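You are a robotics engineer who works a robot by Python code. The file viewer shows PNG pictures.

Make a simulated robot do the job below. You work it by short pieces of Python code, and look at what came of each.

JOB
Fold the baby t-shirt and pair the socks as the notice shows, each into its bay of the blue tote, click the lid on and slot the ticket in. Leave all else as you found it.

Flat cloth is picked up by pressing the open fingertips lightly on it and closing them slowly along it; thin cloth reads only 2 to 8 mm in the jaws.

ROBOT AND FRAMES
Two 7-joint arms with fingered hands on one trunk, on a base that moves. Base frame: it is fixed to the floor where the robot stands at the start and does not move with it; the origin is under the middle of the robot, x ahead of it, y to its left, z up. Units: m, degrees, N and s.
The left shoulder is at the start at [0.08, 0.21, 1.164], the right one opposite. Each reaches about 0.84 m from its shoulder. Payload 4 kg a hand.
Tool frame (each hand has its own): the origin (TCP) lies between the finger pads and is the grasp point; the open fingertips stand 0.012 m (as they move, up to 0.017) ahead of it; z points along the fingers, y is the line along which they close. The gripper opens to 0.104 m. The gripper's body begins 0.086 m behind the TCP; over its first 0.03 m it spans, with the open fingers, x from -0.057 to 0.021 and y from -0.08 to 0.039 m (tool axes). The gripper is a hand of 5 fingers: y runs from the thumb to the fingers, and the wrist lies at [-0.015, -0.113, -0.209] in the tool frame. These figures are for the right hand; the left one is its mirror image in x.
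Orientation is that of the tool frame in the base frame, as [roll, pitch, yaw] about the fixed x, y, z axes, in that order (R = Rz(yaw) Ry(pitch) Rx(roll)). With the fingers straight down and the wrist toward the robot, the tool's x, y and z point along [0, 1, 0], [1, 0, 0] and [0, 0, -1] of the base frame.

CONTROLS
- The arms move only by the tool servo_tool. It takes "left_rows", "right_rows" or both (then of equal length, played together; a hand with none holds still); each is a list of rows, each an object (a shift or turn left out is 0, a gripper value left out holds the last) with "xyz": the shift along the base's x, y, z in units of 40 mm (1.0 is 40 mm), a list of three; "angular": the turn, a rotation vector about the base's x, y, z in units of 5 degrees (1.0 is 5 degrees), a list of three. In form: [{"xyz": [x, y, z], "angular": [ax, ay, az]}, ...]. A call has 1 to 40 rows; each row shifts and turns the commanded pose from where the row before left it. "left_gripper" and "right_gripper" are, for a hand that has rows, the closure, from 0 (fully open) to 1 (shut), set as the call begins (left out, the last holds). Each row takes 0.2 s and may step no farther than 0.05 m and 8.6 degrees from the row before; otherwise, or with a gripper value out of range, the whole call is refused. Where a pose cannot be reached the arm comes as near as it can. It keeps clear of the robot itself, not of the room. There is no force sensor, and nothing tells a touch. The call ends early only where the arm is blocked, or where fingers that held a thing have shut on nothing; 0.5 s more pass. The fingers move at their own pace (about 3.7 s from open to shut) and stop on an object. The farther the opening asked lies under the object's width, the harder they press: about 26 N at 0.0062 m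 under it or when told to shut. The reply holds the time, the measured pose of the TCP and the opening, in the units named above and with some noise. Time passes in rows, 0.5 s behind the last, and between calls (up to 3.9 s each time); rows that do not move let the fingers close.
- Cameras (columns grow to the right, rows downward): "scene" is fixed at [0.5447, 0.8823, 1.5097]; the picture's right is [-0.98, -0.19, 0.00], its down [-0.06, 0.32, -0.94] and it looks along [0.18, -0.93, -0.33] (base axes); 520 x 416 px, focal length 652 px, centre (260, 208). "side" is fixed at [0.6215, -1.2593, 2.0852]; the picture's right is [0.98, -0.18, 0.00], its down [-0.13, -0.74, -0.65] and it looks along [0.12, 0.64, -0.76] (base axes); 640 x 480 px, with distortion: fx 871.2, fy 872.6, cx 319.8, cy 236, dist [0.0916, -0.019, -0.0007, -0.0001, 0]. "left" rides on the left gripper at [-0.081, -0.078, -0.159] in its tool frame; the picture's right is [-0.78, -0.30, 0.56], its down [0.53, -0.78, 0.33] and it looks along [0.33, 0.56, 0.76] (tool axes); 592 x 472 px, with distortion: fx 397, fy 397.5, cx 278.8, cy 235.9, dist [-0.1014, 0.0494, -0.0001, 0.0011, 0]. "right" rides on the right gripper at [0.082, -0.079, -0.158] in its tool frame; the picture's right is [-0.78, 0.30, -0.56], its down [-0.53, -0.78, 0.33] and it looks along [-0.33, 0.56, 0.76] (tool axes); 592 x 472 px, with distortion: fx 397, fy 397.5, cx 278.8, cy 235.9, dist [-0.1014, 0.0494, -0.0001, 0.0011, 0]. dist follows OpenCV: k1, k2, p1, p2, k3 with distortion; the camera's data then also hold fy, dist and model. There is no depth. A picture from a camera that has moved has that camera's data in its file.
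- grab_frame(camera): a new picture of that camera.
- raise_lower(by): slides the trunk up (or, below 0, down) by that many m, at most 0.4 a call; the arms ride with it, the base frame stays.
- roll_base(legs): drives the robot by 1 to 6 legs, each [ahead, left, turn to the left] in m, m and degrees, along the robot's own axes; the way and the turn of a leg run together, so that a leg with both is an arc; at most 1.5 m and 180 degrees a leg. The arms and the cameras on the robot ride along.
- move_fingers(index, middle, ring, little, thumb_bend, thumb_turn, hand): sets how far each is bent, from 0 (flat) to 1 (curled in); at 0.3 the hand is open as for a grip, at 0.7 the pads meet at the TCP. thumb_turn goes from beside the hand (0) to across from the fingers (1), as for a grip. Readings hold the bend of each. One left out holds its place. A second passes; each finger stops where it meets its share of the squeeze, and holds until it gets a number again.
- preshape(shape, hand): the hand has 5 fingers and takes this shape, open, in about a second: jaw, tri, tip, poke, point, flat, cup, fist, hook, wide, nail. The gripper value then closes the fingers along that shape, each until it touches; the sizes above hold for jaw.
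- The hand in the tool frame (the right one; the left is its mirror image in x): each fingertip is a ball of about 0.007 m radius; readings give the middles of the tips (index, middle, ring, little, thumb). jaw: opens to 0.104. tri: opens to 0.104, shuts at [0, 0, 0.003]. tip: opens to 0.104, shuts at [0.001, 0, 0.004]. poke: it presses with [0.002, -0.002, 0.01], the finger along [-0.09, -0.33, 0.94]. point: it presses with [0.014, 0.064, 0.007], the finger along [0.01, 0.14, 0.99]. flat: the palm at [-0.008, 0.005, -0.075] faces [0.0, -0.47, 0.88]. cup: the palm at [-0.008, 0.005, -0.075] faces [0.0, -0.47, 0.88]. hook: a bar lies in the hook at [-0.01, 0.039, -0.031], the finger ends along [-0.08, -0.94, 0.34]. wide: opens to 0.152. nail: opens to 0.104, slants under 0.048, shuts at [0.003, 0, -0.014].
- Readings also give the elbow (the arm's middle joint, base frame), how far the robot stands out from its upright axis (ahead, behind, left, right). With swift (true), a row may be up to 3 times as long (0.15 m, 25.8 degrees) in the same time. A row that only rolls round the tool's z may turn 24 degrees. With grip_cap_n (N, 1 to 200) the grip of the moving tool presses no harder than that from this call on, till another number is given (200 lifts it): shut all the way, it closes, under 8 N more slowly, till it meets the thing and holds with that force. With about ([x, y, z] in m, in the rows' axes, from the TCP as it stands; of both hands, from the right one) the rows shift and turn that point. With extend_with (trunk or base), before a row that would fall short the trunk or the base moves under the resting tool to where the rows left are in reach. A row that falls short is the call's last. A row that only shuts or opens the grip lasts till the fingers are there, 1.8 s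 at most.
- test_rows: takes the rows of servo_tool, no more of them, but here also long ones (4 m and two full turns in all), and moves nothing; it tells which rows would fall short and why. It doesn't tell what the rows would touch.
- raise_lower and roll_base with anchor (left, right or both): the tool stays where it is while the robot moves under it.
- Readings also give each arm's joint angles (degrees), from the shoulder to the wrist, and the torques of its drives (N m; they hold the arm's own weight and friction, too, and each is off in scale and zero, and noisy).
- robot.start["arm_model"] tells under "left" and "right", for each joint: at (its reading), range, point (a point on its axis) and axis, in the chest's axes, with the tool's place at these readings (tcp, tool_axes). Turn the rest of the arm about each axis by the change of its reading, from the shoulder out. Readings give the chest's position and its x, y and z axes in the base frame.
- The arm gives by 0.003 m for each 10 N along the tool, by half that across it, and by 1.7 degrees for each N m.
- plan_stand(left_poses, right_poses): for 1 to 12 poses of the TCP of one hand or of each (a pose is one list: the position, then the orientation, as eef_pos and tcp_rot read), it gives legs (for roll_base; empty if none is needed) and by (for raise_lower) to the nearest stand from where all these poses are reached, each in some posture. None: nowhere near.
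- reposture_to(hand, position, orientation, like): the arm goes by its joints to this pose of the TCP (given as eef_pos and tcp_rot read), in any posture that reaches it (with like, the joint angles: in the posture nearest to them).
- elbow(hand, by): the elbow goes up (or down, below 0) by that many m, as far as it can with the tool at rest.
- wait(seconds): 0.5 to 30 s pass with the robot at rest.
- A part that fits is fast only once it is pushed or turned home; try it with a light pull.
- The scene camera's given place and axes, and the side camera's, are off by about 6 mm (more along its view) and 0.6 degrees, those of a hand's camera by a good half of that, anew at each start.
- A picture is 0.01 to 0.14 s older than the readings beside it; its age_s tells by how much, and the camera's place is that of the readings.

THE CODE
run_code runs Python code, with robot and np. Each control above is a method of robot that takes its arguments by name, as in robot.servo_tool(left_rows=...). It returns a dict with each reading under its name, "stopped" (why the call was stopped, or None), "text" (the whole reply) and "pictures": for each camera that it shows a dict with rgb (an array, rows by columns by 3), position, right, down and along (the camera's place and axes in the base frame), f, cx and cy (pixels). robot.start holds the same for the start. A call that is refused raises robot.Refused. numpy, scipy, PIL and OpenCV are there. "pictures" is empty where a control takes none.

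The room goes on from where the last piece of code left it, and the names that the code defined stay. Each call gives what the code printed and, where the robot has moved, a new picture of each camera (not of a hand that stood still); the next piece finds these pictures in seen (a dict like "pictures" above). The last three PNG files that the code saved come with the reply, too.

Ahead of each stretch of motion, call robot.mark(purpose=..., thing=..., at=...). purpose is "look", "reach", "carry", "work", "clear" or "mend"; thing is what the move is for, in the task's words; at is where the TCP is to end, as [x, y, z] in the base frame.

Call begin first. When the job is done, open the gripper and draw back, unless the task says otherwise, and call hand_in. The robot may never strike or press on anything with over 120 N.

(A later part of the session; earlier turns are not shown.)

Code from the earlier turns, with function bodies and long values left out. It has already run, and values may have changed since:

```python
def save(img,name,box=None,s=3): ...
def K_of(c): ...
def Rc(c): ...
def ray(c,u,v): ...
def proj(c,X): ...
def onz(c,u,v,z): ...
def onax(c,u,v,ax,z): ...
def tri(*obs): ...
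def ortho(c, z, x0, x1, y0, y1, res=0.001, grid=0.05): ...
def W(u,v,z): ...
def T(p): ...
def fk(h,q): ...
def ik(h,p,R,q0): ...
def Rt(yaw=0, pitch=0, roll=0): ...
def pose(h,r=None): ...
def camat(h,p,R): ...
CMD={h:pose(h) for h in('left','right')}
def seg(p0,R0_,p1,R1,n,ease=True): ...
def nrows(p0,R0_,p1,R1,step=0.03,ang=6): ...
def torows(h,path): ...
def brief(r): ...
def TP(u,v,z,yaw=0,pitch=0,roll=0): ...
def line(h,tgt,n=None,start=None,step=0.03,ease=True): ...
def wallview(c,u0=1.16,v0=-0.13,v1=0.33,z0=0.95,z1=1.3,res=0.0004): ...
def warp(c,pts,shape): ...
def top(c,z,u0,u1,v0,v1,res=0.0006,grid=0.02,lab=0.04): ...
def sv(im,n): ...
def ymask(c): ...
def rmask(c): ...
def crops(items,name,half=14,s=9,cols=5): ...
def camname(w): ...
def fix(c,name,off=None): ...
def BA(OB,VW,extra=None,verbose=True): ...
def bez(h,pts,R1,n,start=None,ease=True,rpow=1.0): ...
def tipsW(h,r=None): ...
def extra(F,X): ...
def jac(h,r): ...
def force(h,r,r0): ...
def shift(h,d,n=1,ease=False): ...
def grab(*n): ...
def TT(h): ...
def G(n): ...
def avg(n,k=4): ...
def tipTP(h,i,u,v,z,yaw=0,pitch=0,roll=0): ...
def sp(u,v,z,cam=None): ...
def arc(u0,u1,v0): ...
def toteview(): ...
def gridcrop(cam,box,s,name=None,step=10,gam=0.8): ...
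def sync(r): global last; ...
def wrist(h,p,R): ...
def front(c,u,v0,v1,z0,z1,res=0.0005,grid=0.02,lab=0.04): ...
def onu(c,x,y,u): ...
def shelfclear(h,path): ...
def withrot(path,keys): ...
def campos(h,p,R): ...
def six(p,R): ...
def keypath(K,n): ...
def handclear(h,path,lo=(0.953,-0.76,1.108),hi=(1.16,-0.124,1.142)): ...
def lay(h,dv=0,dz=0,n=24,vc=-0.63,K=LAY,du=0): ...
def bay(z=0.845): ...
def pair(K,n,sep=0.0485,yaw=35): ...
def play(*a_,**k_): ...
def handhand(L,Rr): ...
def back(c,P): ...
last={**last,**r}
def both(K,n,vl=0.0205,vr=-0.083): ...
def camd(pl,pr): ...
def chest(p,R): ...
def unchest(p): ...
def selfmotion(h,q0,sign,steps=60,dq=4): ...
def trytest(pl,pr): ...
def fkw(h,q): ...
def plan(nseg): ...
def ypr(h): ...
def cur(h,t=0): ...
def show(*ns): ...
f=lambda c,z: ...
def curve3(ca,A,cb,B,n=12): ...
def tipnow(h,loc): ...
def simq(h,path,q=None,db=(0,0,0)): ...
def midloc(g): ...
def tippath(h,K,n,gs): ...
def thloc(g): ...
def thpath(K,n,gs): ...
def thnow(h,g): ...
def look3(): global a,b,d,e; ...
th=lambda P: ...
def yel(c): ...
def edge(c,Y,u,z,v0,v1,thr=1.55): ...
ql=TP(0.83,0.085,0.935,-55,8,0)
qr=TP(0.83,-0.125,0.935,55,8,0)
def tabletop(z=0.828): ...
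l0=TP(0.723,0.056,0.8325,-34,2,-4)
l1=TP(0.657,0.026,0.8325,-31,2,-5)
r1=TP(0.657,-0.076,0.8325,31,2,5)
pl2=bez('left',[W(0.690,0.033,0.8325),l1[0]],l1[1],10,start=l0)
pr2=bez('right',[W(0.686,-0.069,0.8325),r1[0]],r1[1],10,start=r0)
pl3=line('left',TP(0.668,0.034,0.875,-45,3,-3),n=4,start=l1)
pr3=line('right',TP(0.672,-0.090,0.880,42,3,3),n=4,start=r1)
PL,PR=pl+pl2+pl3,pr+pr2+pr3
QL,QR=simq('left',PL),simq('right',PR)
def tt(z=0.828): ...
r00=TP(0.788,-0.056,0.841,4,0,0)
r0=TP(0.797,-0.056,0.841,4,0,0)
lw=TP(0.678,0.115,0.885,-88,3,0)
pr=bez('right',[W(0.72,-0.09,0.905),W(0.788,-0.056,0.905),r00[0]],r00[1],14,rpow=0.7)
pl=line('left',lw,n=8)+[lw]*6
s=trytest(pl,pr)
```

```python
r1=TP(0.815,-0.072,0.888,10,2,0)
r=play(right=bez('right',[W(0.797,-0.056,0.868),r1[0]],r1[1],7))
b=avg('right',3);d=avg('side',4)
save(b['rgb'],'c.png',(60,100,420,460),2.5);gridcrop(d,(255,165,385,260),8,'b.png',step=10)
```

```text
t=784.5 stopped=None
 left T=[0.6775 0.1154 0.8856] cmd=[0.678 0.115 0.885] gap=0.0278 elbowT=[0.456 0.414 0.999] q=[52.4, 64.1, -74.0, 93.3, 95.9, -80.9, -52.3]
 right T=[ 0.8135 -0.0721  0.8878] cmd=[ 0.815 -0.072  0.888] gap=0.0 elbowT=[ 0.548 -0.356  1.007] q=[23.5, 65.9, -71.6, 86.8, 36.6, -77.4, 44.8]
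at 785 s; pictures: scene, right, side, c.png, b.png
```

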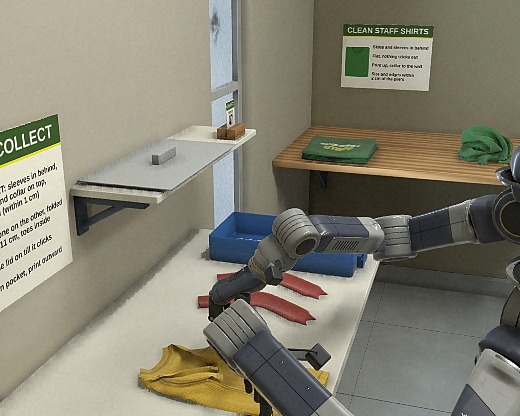

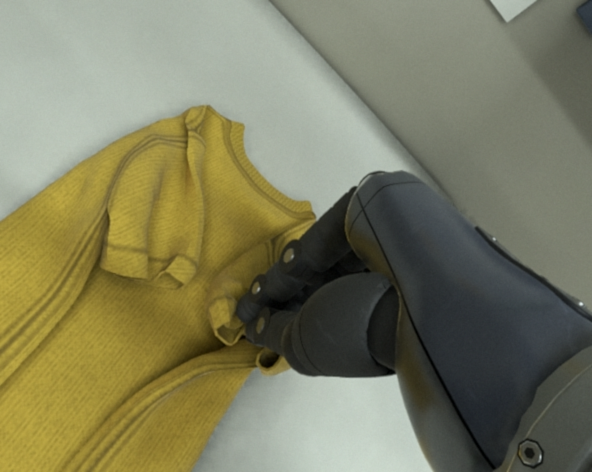

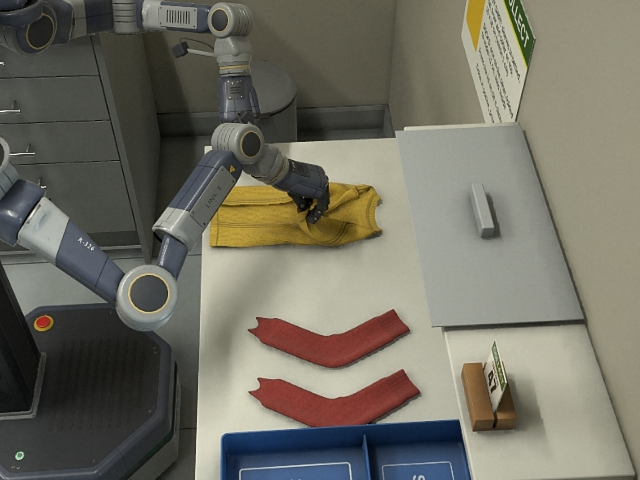

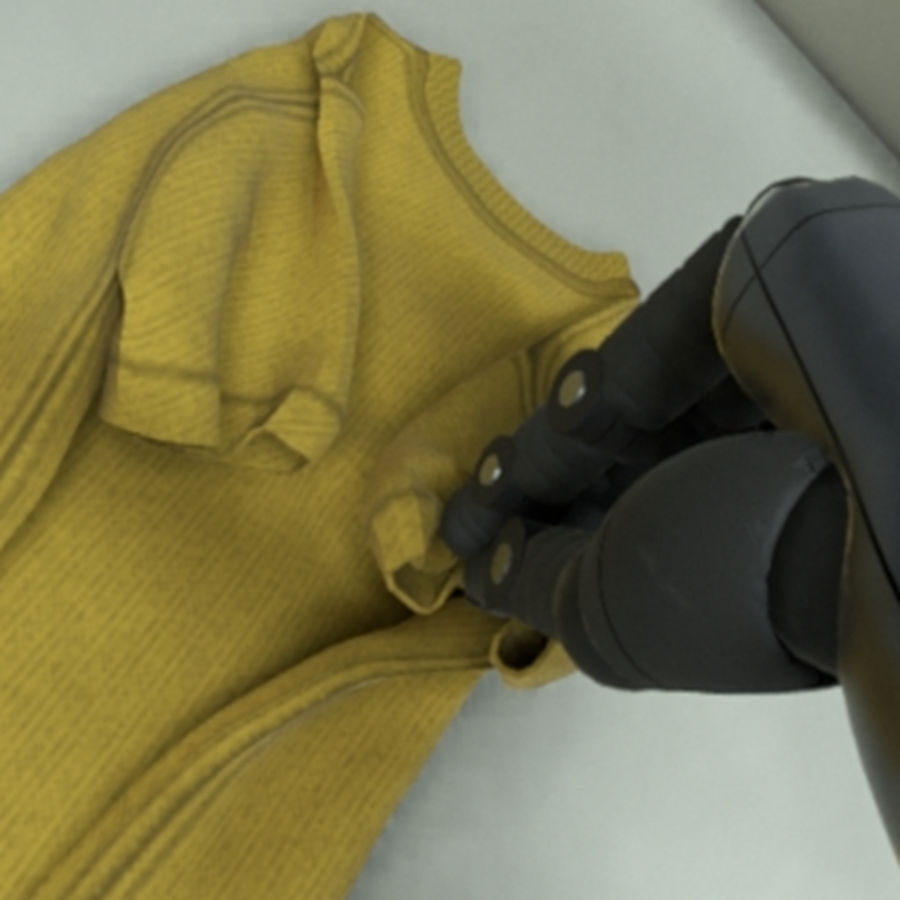

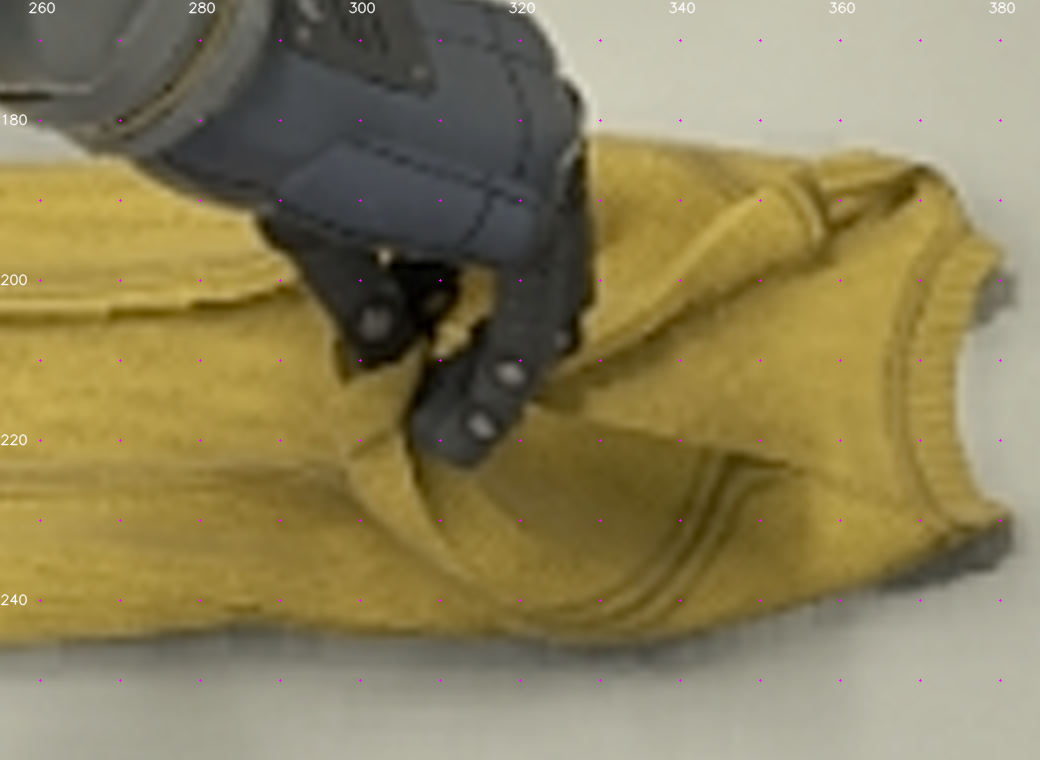

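```python
r1=TP(0.868,-0.182,0.886,38,2,0)
l00=TP(0.677,0.008,0.8365,-90,3,0);l0=TP(0.677,0.016,0.837,-90,3,0)
pr=bez('right',[W(0.845,-0.095,0.935),W(0.866,-0.150,0.925),r1[0]],r1[1],14)
pl=[CMD['left']]*2+bez('left',[W(0.677,0.03,0.888),W(0.677,0.008,0.875),l00[0]],l00[1],12)
s=trytest(pl,pr);print(s,camd(pl,pr),handhand(pl,pr),handclear('right',pr))
if 'every' in s and camd(pl,pr)>0.05 and handhand(pl,pr)>0:
    r=play(left=pl,right=pr)
    a0=avg('left',3)
    r=play(left=line('left',l0,n=4,ease=False)+[l0]*3,lg=1)
    a,b,d=tt(0.83)
    save(np.hstack([a0['rgb'][160:460,180:480],a['rgb'][160:460,180:480]]),'a.png',None,2.5)
```

```text
every row is in reach 0.245 0.079 0.082
t=788.0 stopped=None
 left T=[0.6765 0.0079 0.8372] cmd=[0.677  0.008  0.8365] gap=0.0281 elbowT=[0.503 0.363 0.985] q=[37.1, 60.6, -79.6, 90.1, 87.3, -69.3, -44.8]
 right T=[ 0.8668 -0.1818  0.8861] cmd=[ 0.868 -0.182  0.886] gap=0.0 elbowT=[ 0.52  -0.401  1.01 ] q=[35.0, 67.2, -63.5, 68.3, 68.1, -65.7, -15.2]
t=789.9 stopped=None
 left T=[0.6767 0.0159 0.8375] cmd=[0.677 0.016 0.837] gap=0.0 elbowT=[0.499 0.366 0.984] q=[38.3, 60.5, -79.5, 90.4, 87.6, -70.0, -45.7]
 right T=[ 0.8669 -0.1817  0.8862] cmd=[ 0.868 -0.182  0.886] gap=0.0 elbowT=[ 0.52  -0.401  1.011] q=[35.0, 67.3, -63.5, 68.3, 68.0, -65.7, -15.1]
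at 790 s; pictures: scene, right, left, side, c.png, b.png, a.png
```

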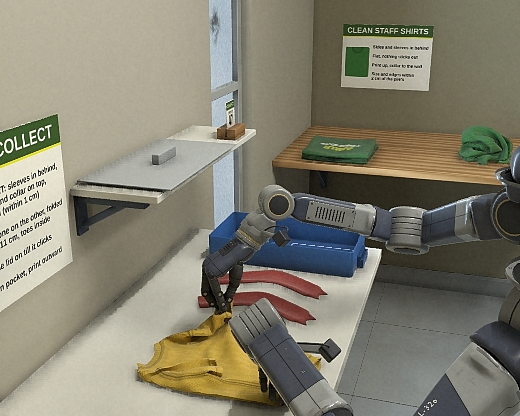

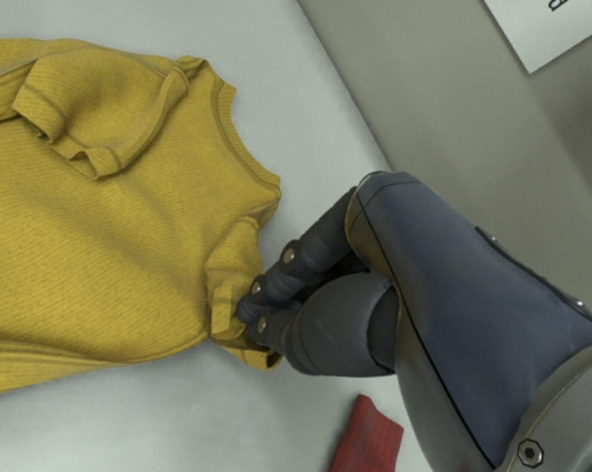

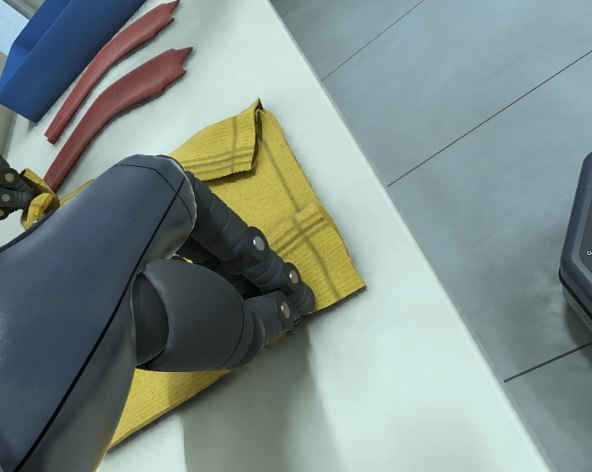

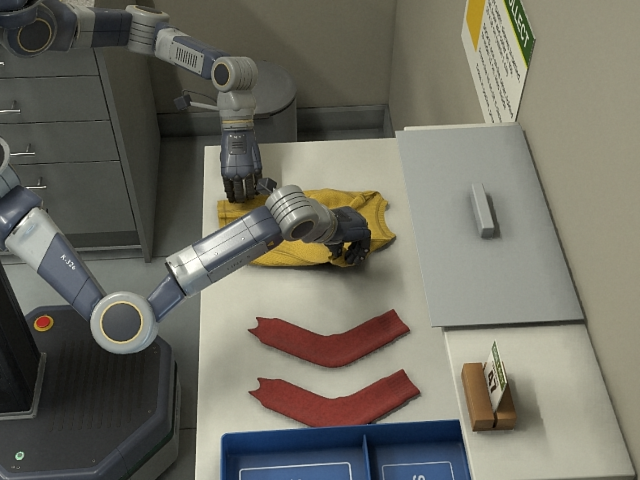

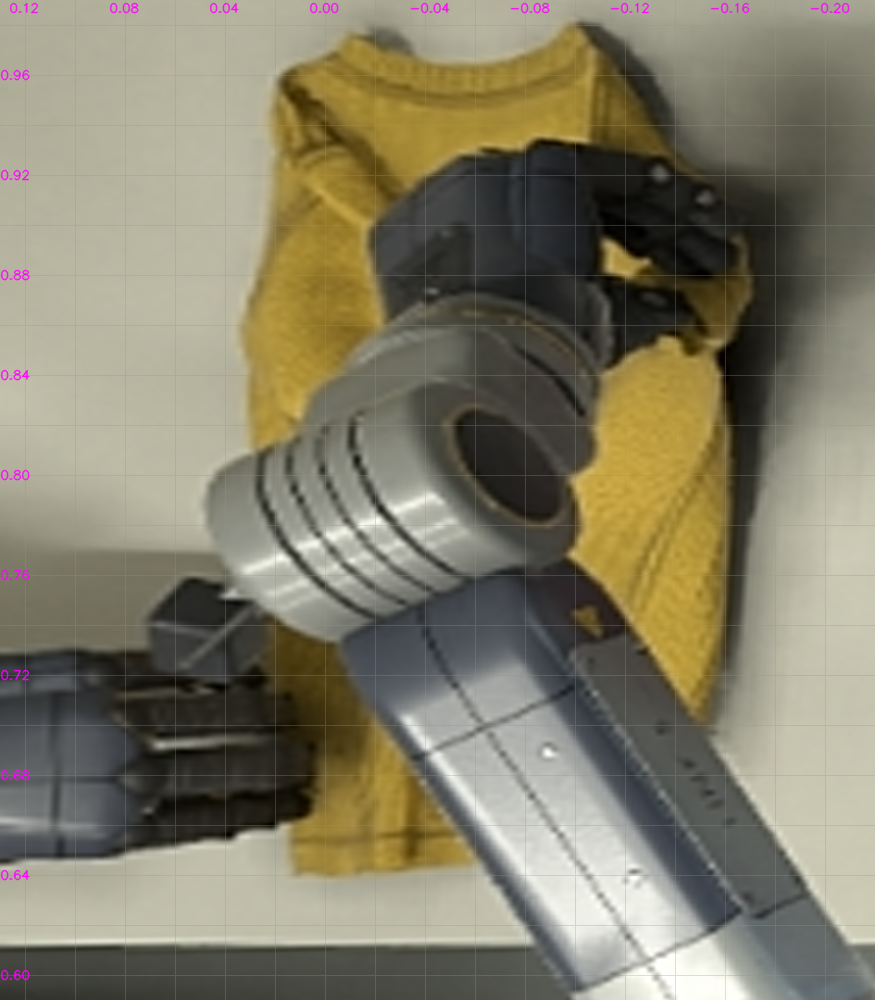

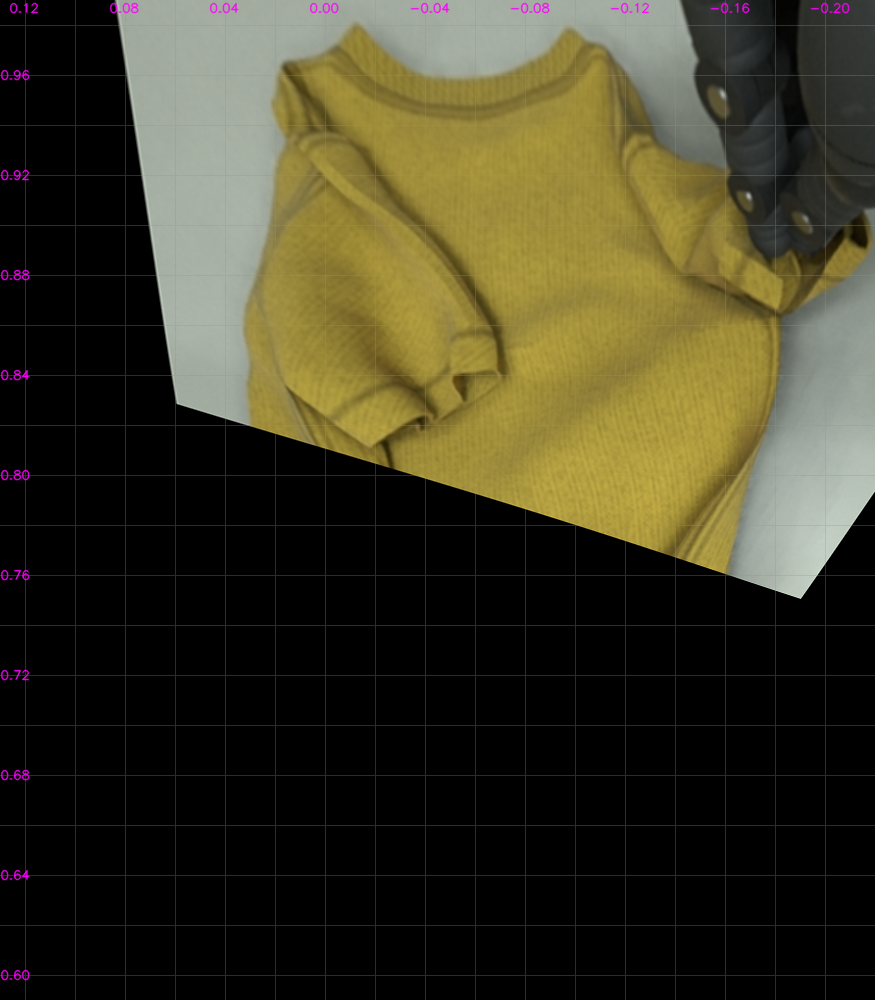

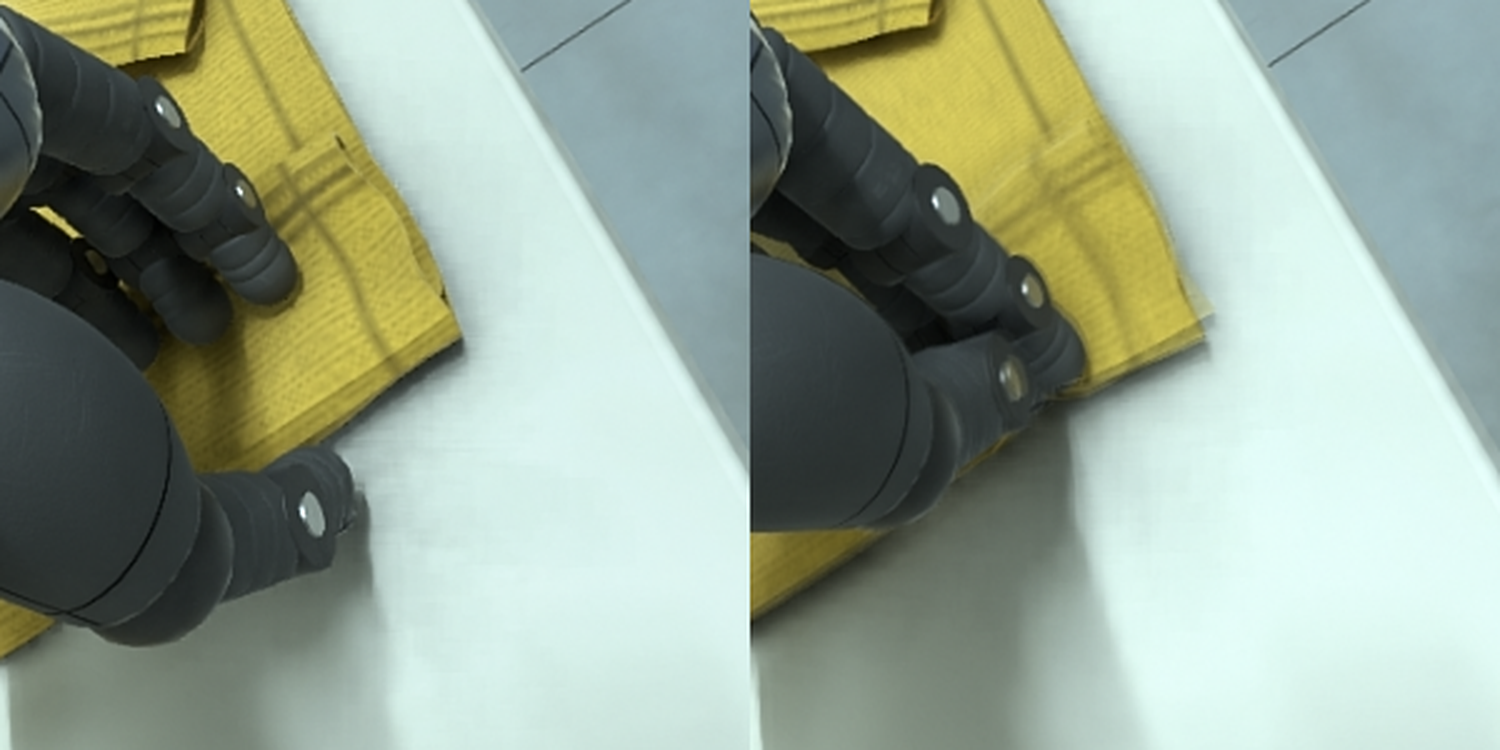

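```python
print(CMD['left'][0], T(CMD['left'][0]), T(CMD['right'][0]))
print(last['text'][:1500] if isinstance(last,dict) and 'text' in last else last)
tt(0.826)
```

```text
[ 0.6746 -0.0587  0.837 ] [0.677 0.016 0.837] [ 0.868 -0.182  0.886]
time: 789.9
left_eef_pos: [0.6743, -0.0588, 0.8375]
left_tcp_rot: [177.1, -0.1, -6.1]
left_finger_gap: 0.0
left_shape: jaw
left_bend: [0.71, 0.72, 0.72, 0.72, 0.7, 1.0]
left_fingertips: [[-0.0071, 0.0009, 0.0039], [0.0123, -0.0012, 0.0042], [0.0279, 0.0003, 0.0007], [0.0419, 0.0024, -0.012], [0.0017, 0.0006, 0.0016]]
left_joint angles: [38.3, 60.5, -79.5, 90.4, 87.6, -70.0, -45.7]
left_joint torques: [-0.15, 7.09, 3.77, 2.66, 0.55, 0.91, -0.03]
left_elbow: [0.536, 0.309, 0.984]
right_eef_pos: [0.8416, -0.2762, 0.8862]
right_tcp_rot: [177.8, -0.1, 121.7]
right_finger_gap: 0.0
right_shape: jaw
right_bend: [0.71, 0.7, 0.72, 0.72, 0.7, 1.0]
right_fingertips: [[0.0066, 0.0, 0.0035], [-0.0132, 0.0042, 0.0041], [-0.0268, 0.0002, -0.0005], [-0.0432, 0.0019, -0.0121], [-0.0029, -0.0036, 0.0032]]
right_joint angles: [35.0, 67.3, -63.5, 68.3, 68.0, -65.7, -15.1]
right_joint torques: [0.22, 14.28, 4.63, 3.68, 0.22, 0.81, 0.04]
right_elbow: [0.473, -0.456, 1.011]
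left joints allow a turn about the tool's z of: [140.0, -120.0]
trunk travel left (down, up): [-0.51, 0.33]
robot x, y, heading: [0.2247, -0.0476, -6.6]
stands out: [0.69, 0.27, 0.46, 0.46]
chest position: [0.2271, -0.0447, 1.1346]
chest axes: [[0.9938, -0.1116, -0.0031], [0.1116, 0.9938, 0.0002], [0.003, -0.0005, 1.0]]
at 790 s; pictures: c.png, a.png, b.png
```

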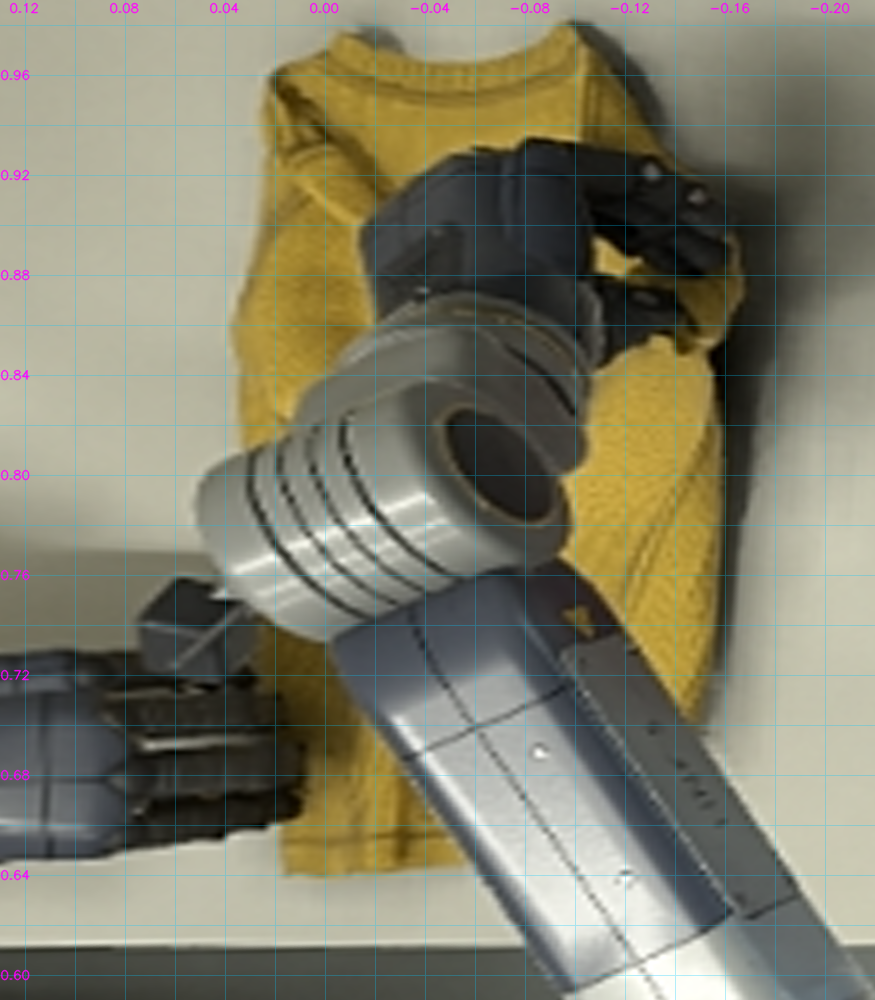

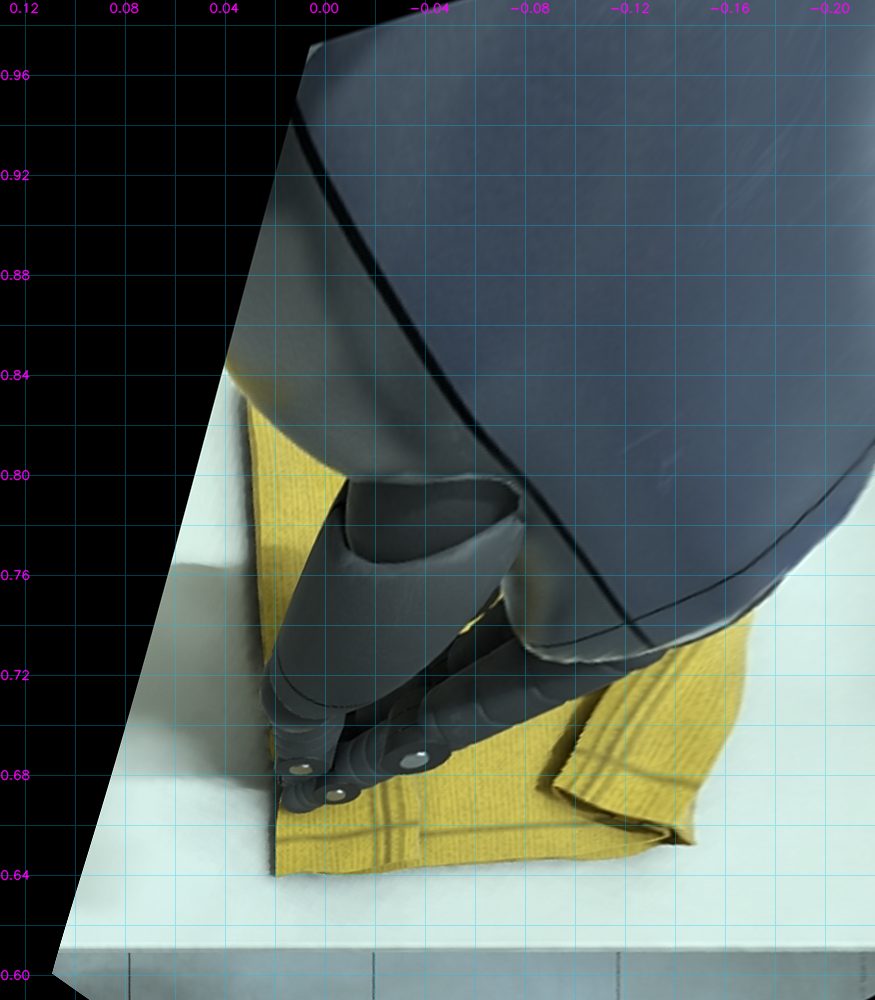

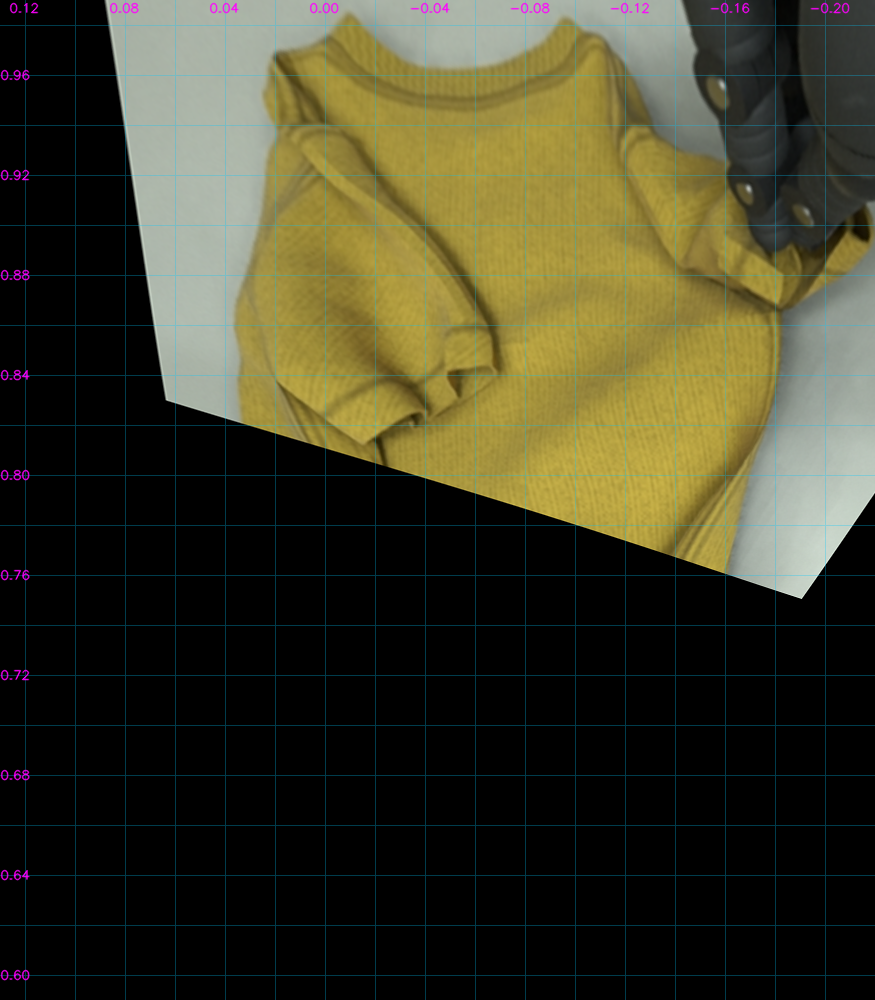

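```python
import inspect
l1=TP(0.752,-0.012,0.872,-92,3,0)
pl=[CMD['left']]*2+bez('left',[W(0.677,0.016,0.875),W(0.72,0.0,0.88),l1[0]],l1[1],9)
pr=[CMD['right']]*len(pl)
s=trytest(pl,pr);print(s,camd(pl,pr),handhand(pl,pr))
if 'every' in s and camd(pl,pr)>0.05 and handhand(pl,pr)>0:
    robot.mark(purpose="mend",thing="baby t-shirt",at=l1[0].tolist())
    r=play(left=pl,lg=0.70)
    a,b,d=tt(0.83)
```

```text
every row is in reach 0.258 0.109
t=793.9 stopped=None
 left T=[ 0.7514 -0.0121  0.8724] cmd=[ 0.752 -0.012  0.872] gap=0.0305 elbowT=[0.555 0.318 1.022] q=[23.4, 69.1, -71.3, 69.4, 95.3, -73.7, -53.4]
 right T=[ 0.8669 -0.1819  0.8862] cmd=[ 0.868 -0.182  0.886] gap=0.0 elbowT=[ 0.52  -0.401  1.01 ] q=[35.0, 67.3, -63.5, 68.5, 68.0, -65.8, -15.1]
at 794 s; pictures: scene, left, side, c.png, a.png, b.png
```

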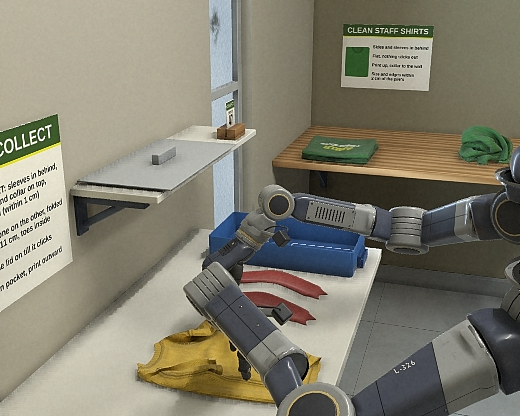

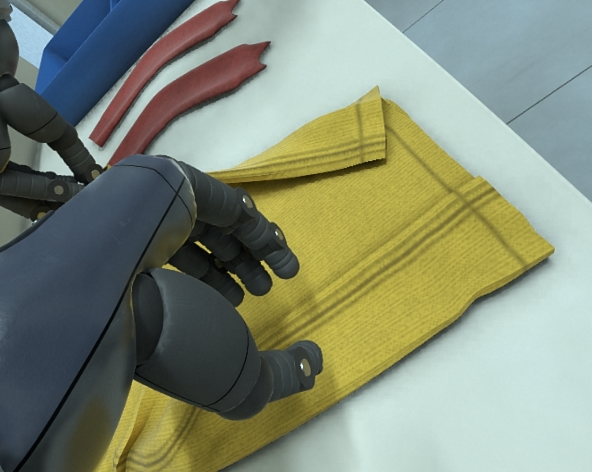

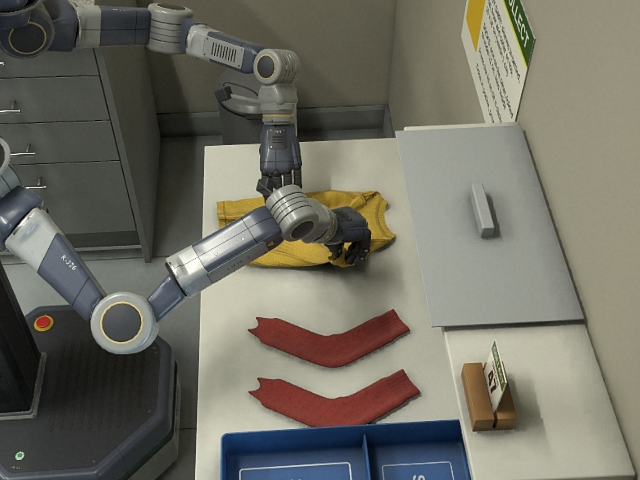

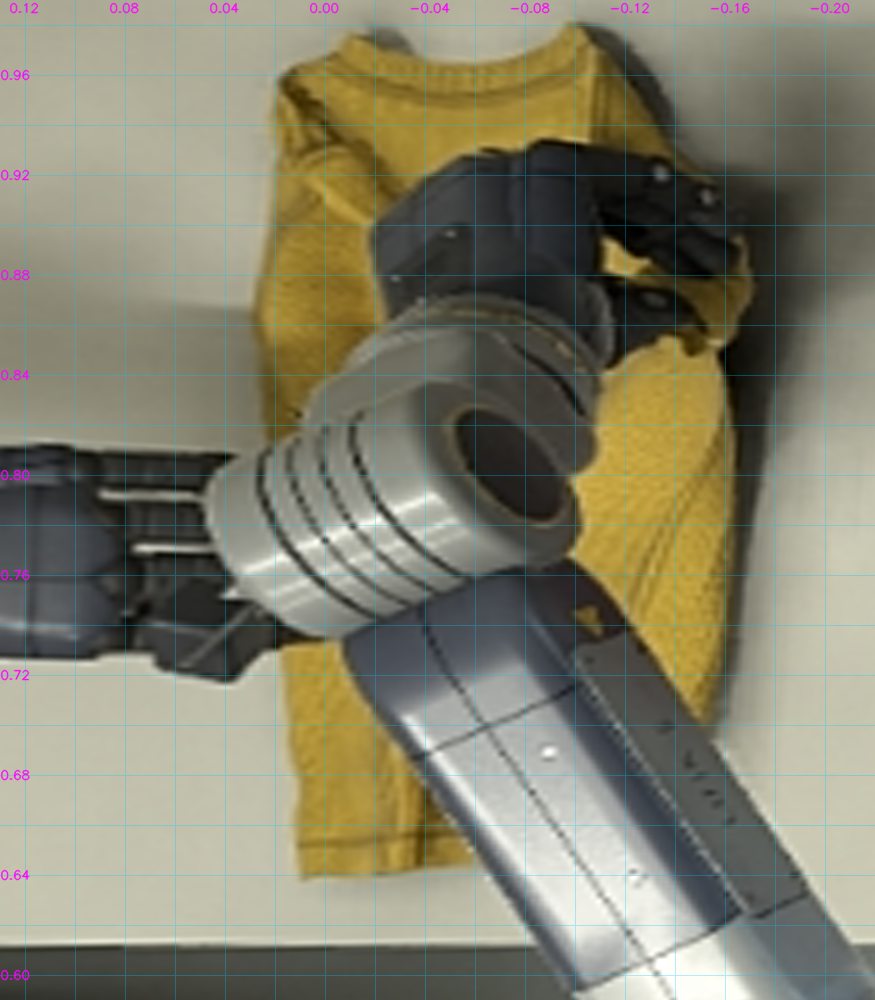

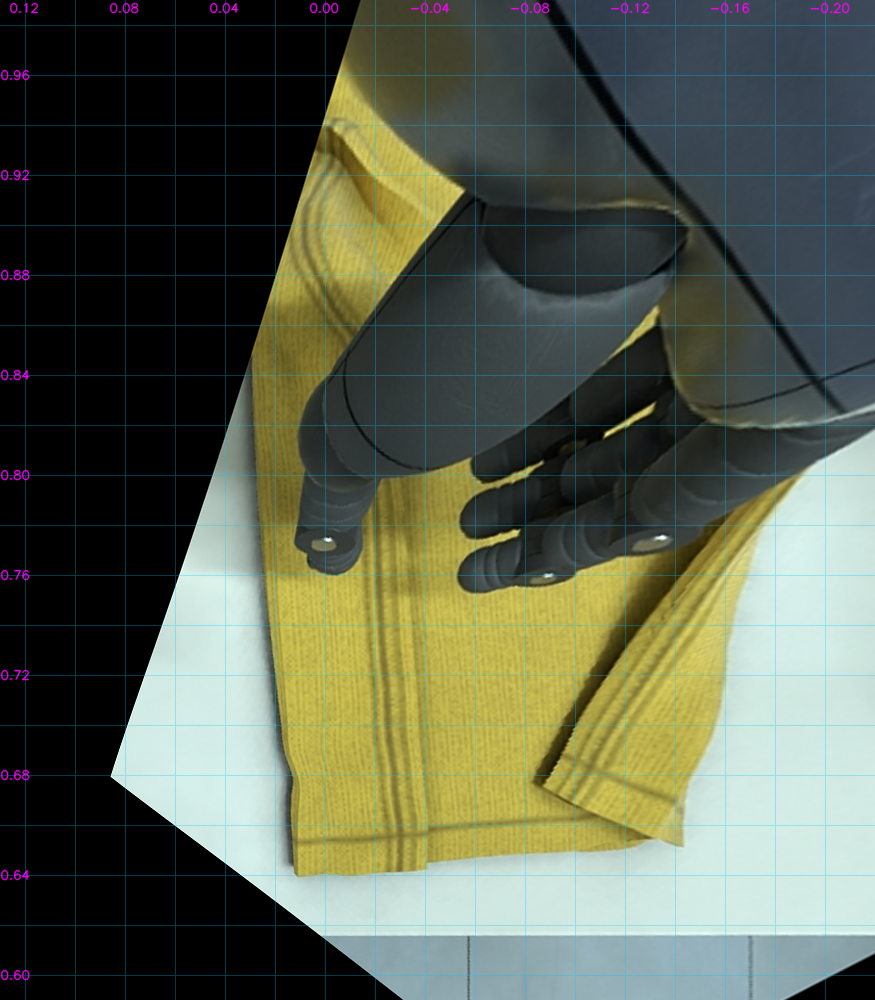

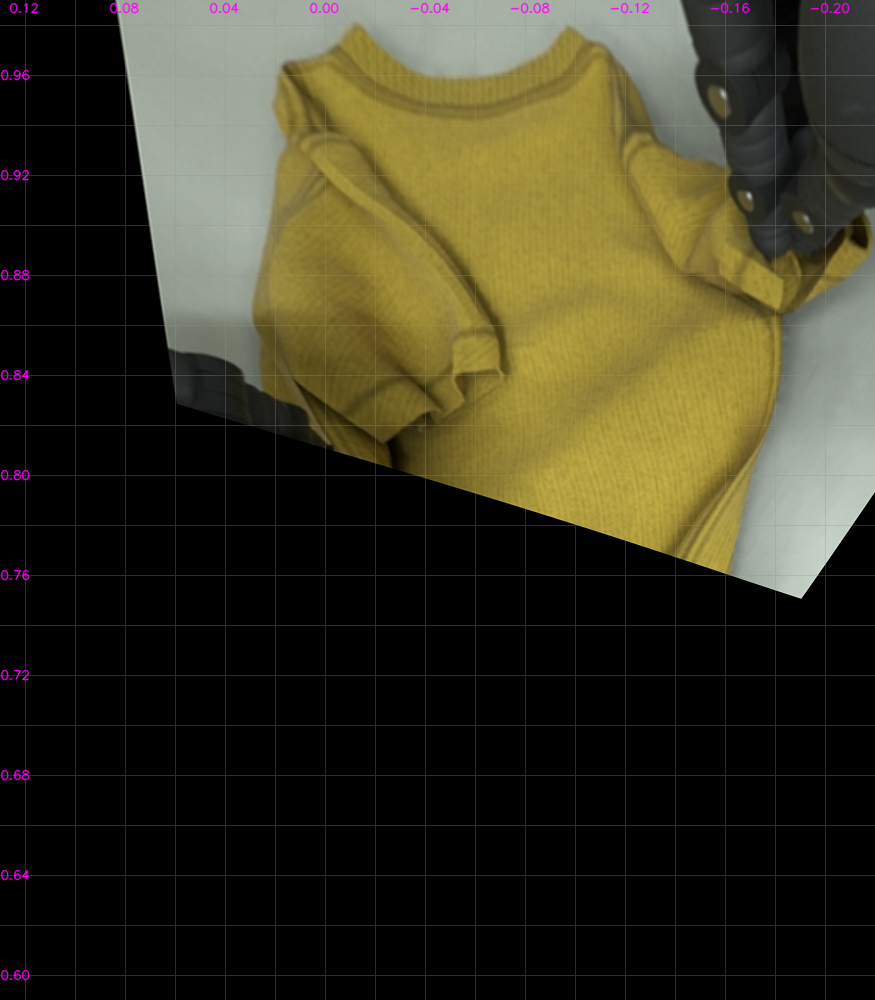

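```python
l00=TP(0.748,-0.034,0.8360,-87,3,0);l0=TP(0.748,-0.026,0.8365,-87,3,0)
pl=bez('left',[W(0.749,-0.034,0.862),l00[0]],l00[1],6)
s=trytest(pl,None);print(s)
if 'every' in s:
    r=play(left=pl,quiet=True)
    a0=avg('left',3)
    r=play(left=line('left',l0,n=4,ease=False)+[l0]*3,lg=1)
    a=avg('left',3)
    save(np.hstack([a0['rgb'][130:450,200:520],a['rgb'][130:450,200:520]]),'a.png',None,2.5)
```

```text
every row is in reach
t=797.6 stopped=None
 left T=[ 0.7471 -0.0259  0.8365] cmd=[ 0.748  -0.026   0.8365] gap=0.0 elbowT=[0.548 0.315 1.004] q=[23.4, 65.1, -74.6, 71.1, 90.6, -67.1, -48.8]
 right T=[ 0.867  -0.182   0.8861] cmd=[ 0.868 -0.182  0.886] gap=0.0 elbowT=[ 0.52  -0.401  1.011] q=[35.0, 67.2, -63.6, 68.4, 68.0, -65.6, -15.2]
at 798 s; pictures: scene, left, side, a.png
```

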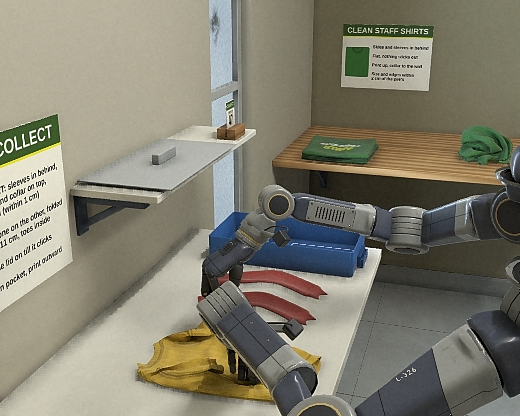

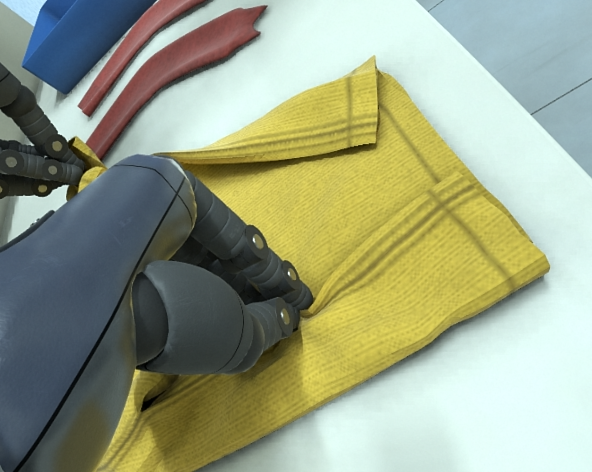

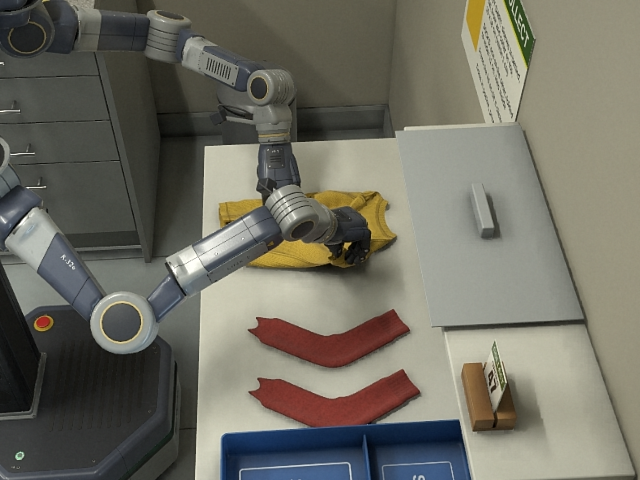

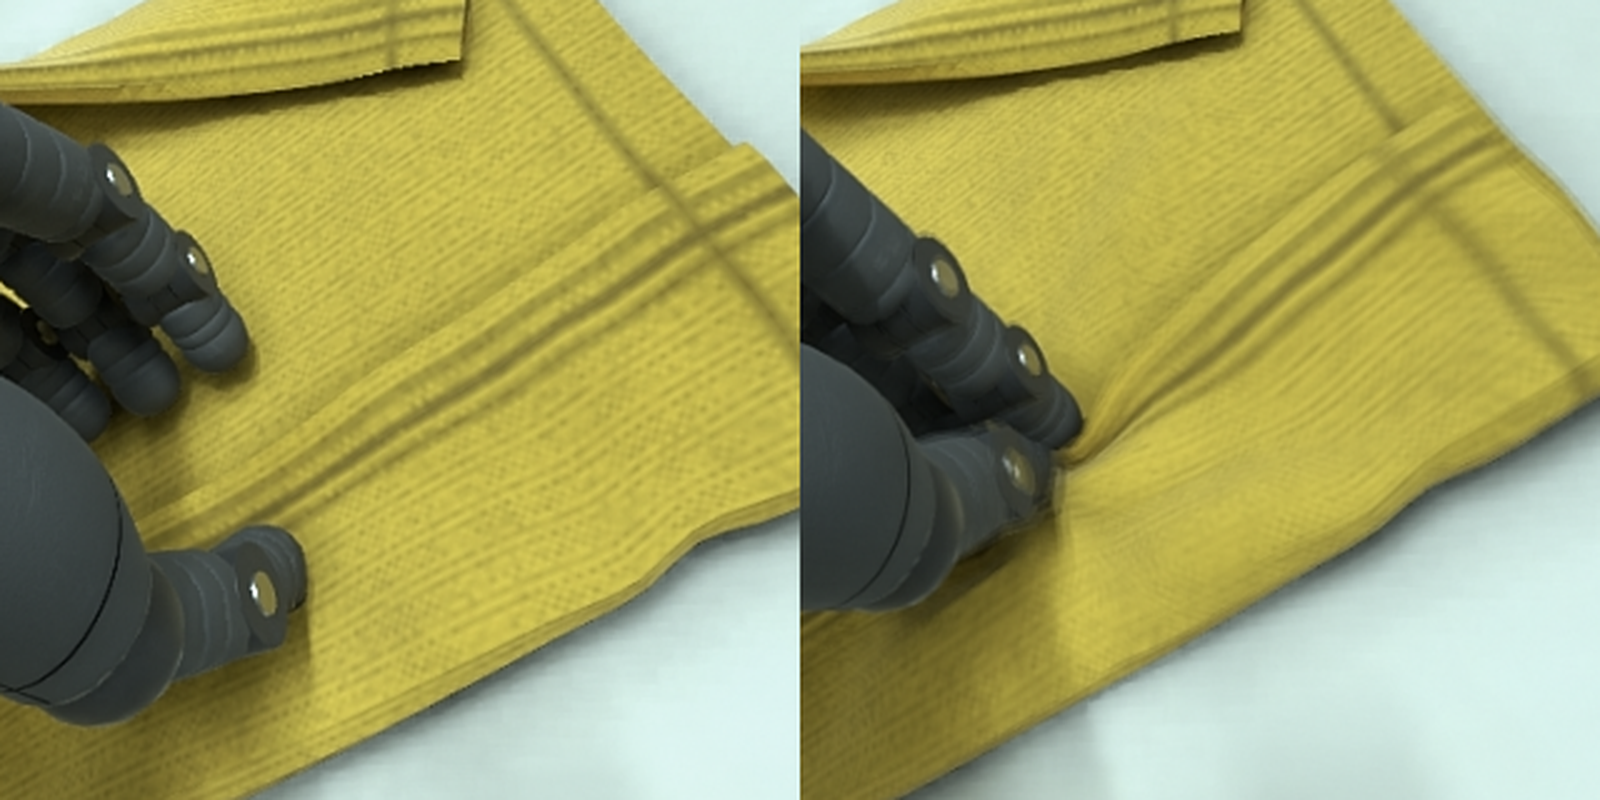

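```python
l1=TP(0.749,-0.048,0.851,-87,8,0)
robot.mark(purpose="mend",thing="baby t-shirt",at=l1[0].tolist())
r=play(left=bez('left',[W(0.748,-0.028,0.853),l1[0]],l1[1],7))
a,b,d=tt(0.83)
```

```text
t=799.9 stopped=None
 left T=[ 0.7481 -0.0482  0.8513] cmd=[ 0.749 -0.048  0.851] gap=0.0 elbowT=[0.546 0.309 0.997] q=[22.3, 63.7, -71.8, 71.4, 92.0, -65.2, -49.3]
 right T=[ 0.867  -0.182   0.8861] cmd=[ 0.868 -0.182  0.886] gap=0.0 elbowT=[ 0.52  -0.401  1.011] q=[35.0, 67.2, -63.6, 68.4, 68.0, -65.7, -15.1]
at 801 s; pictures: scene, left, side, c.png, a.png, b.png
```

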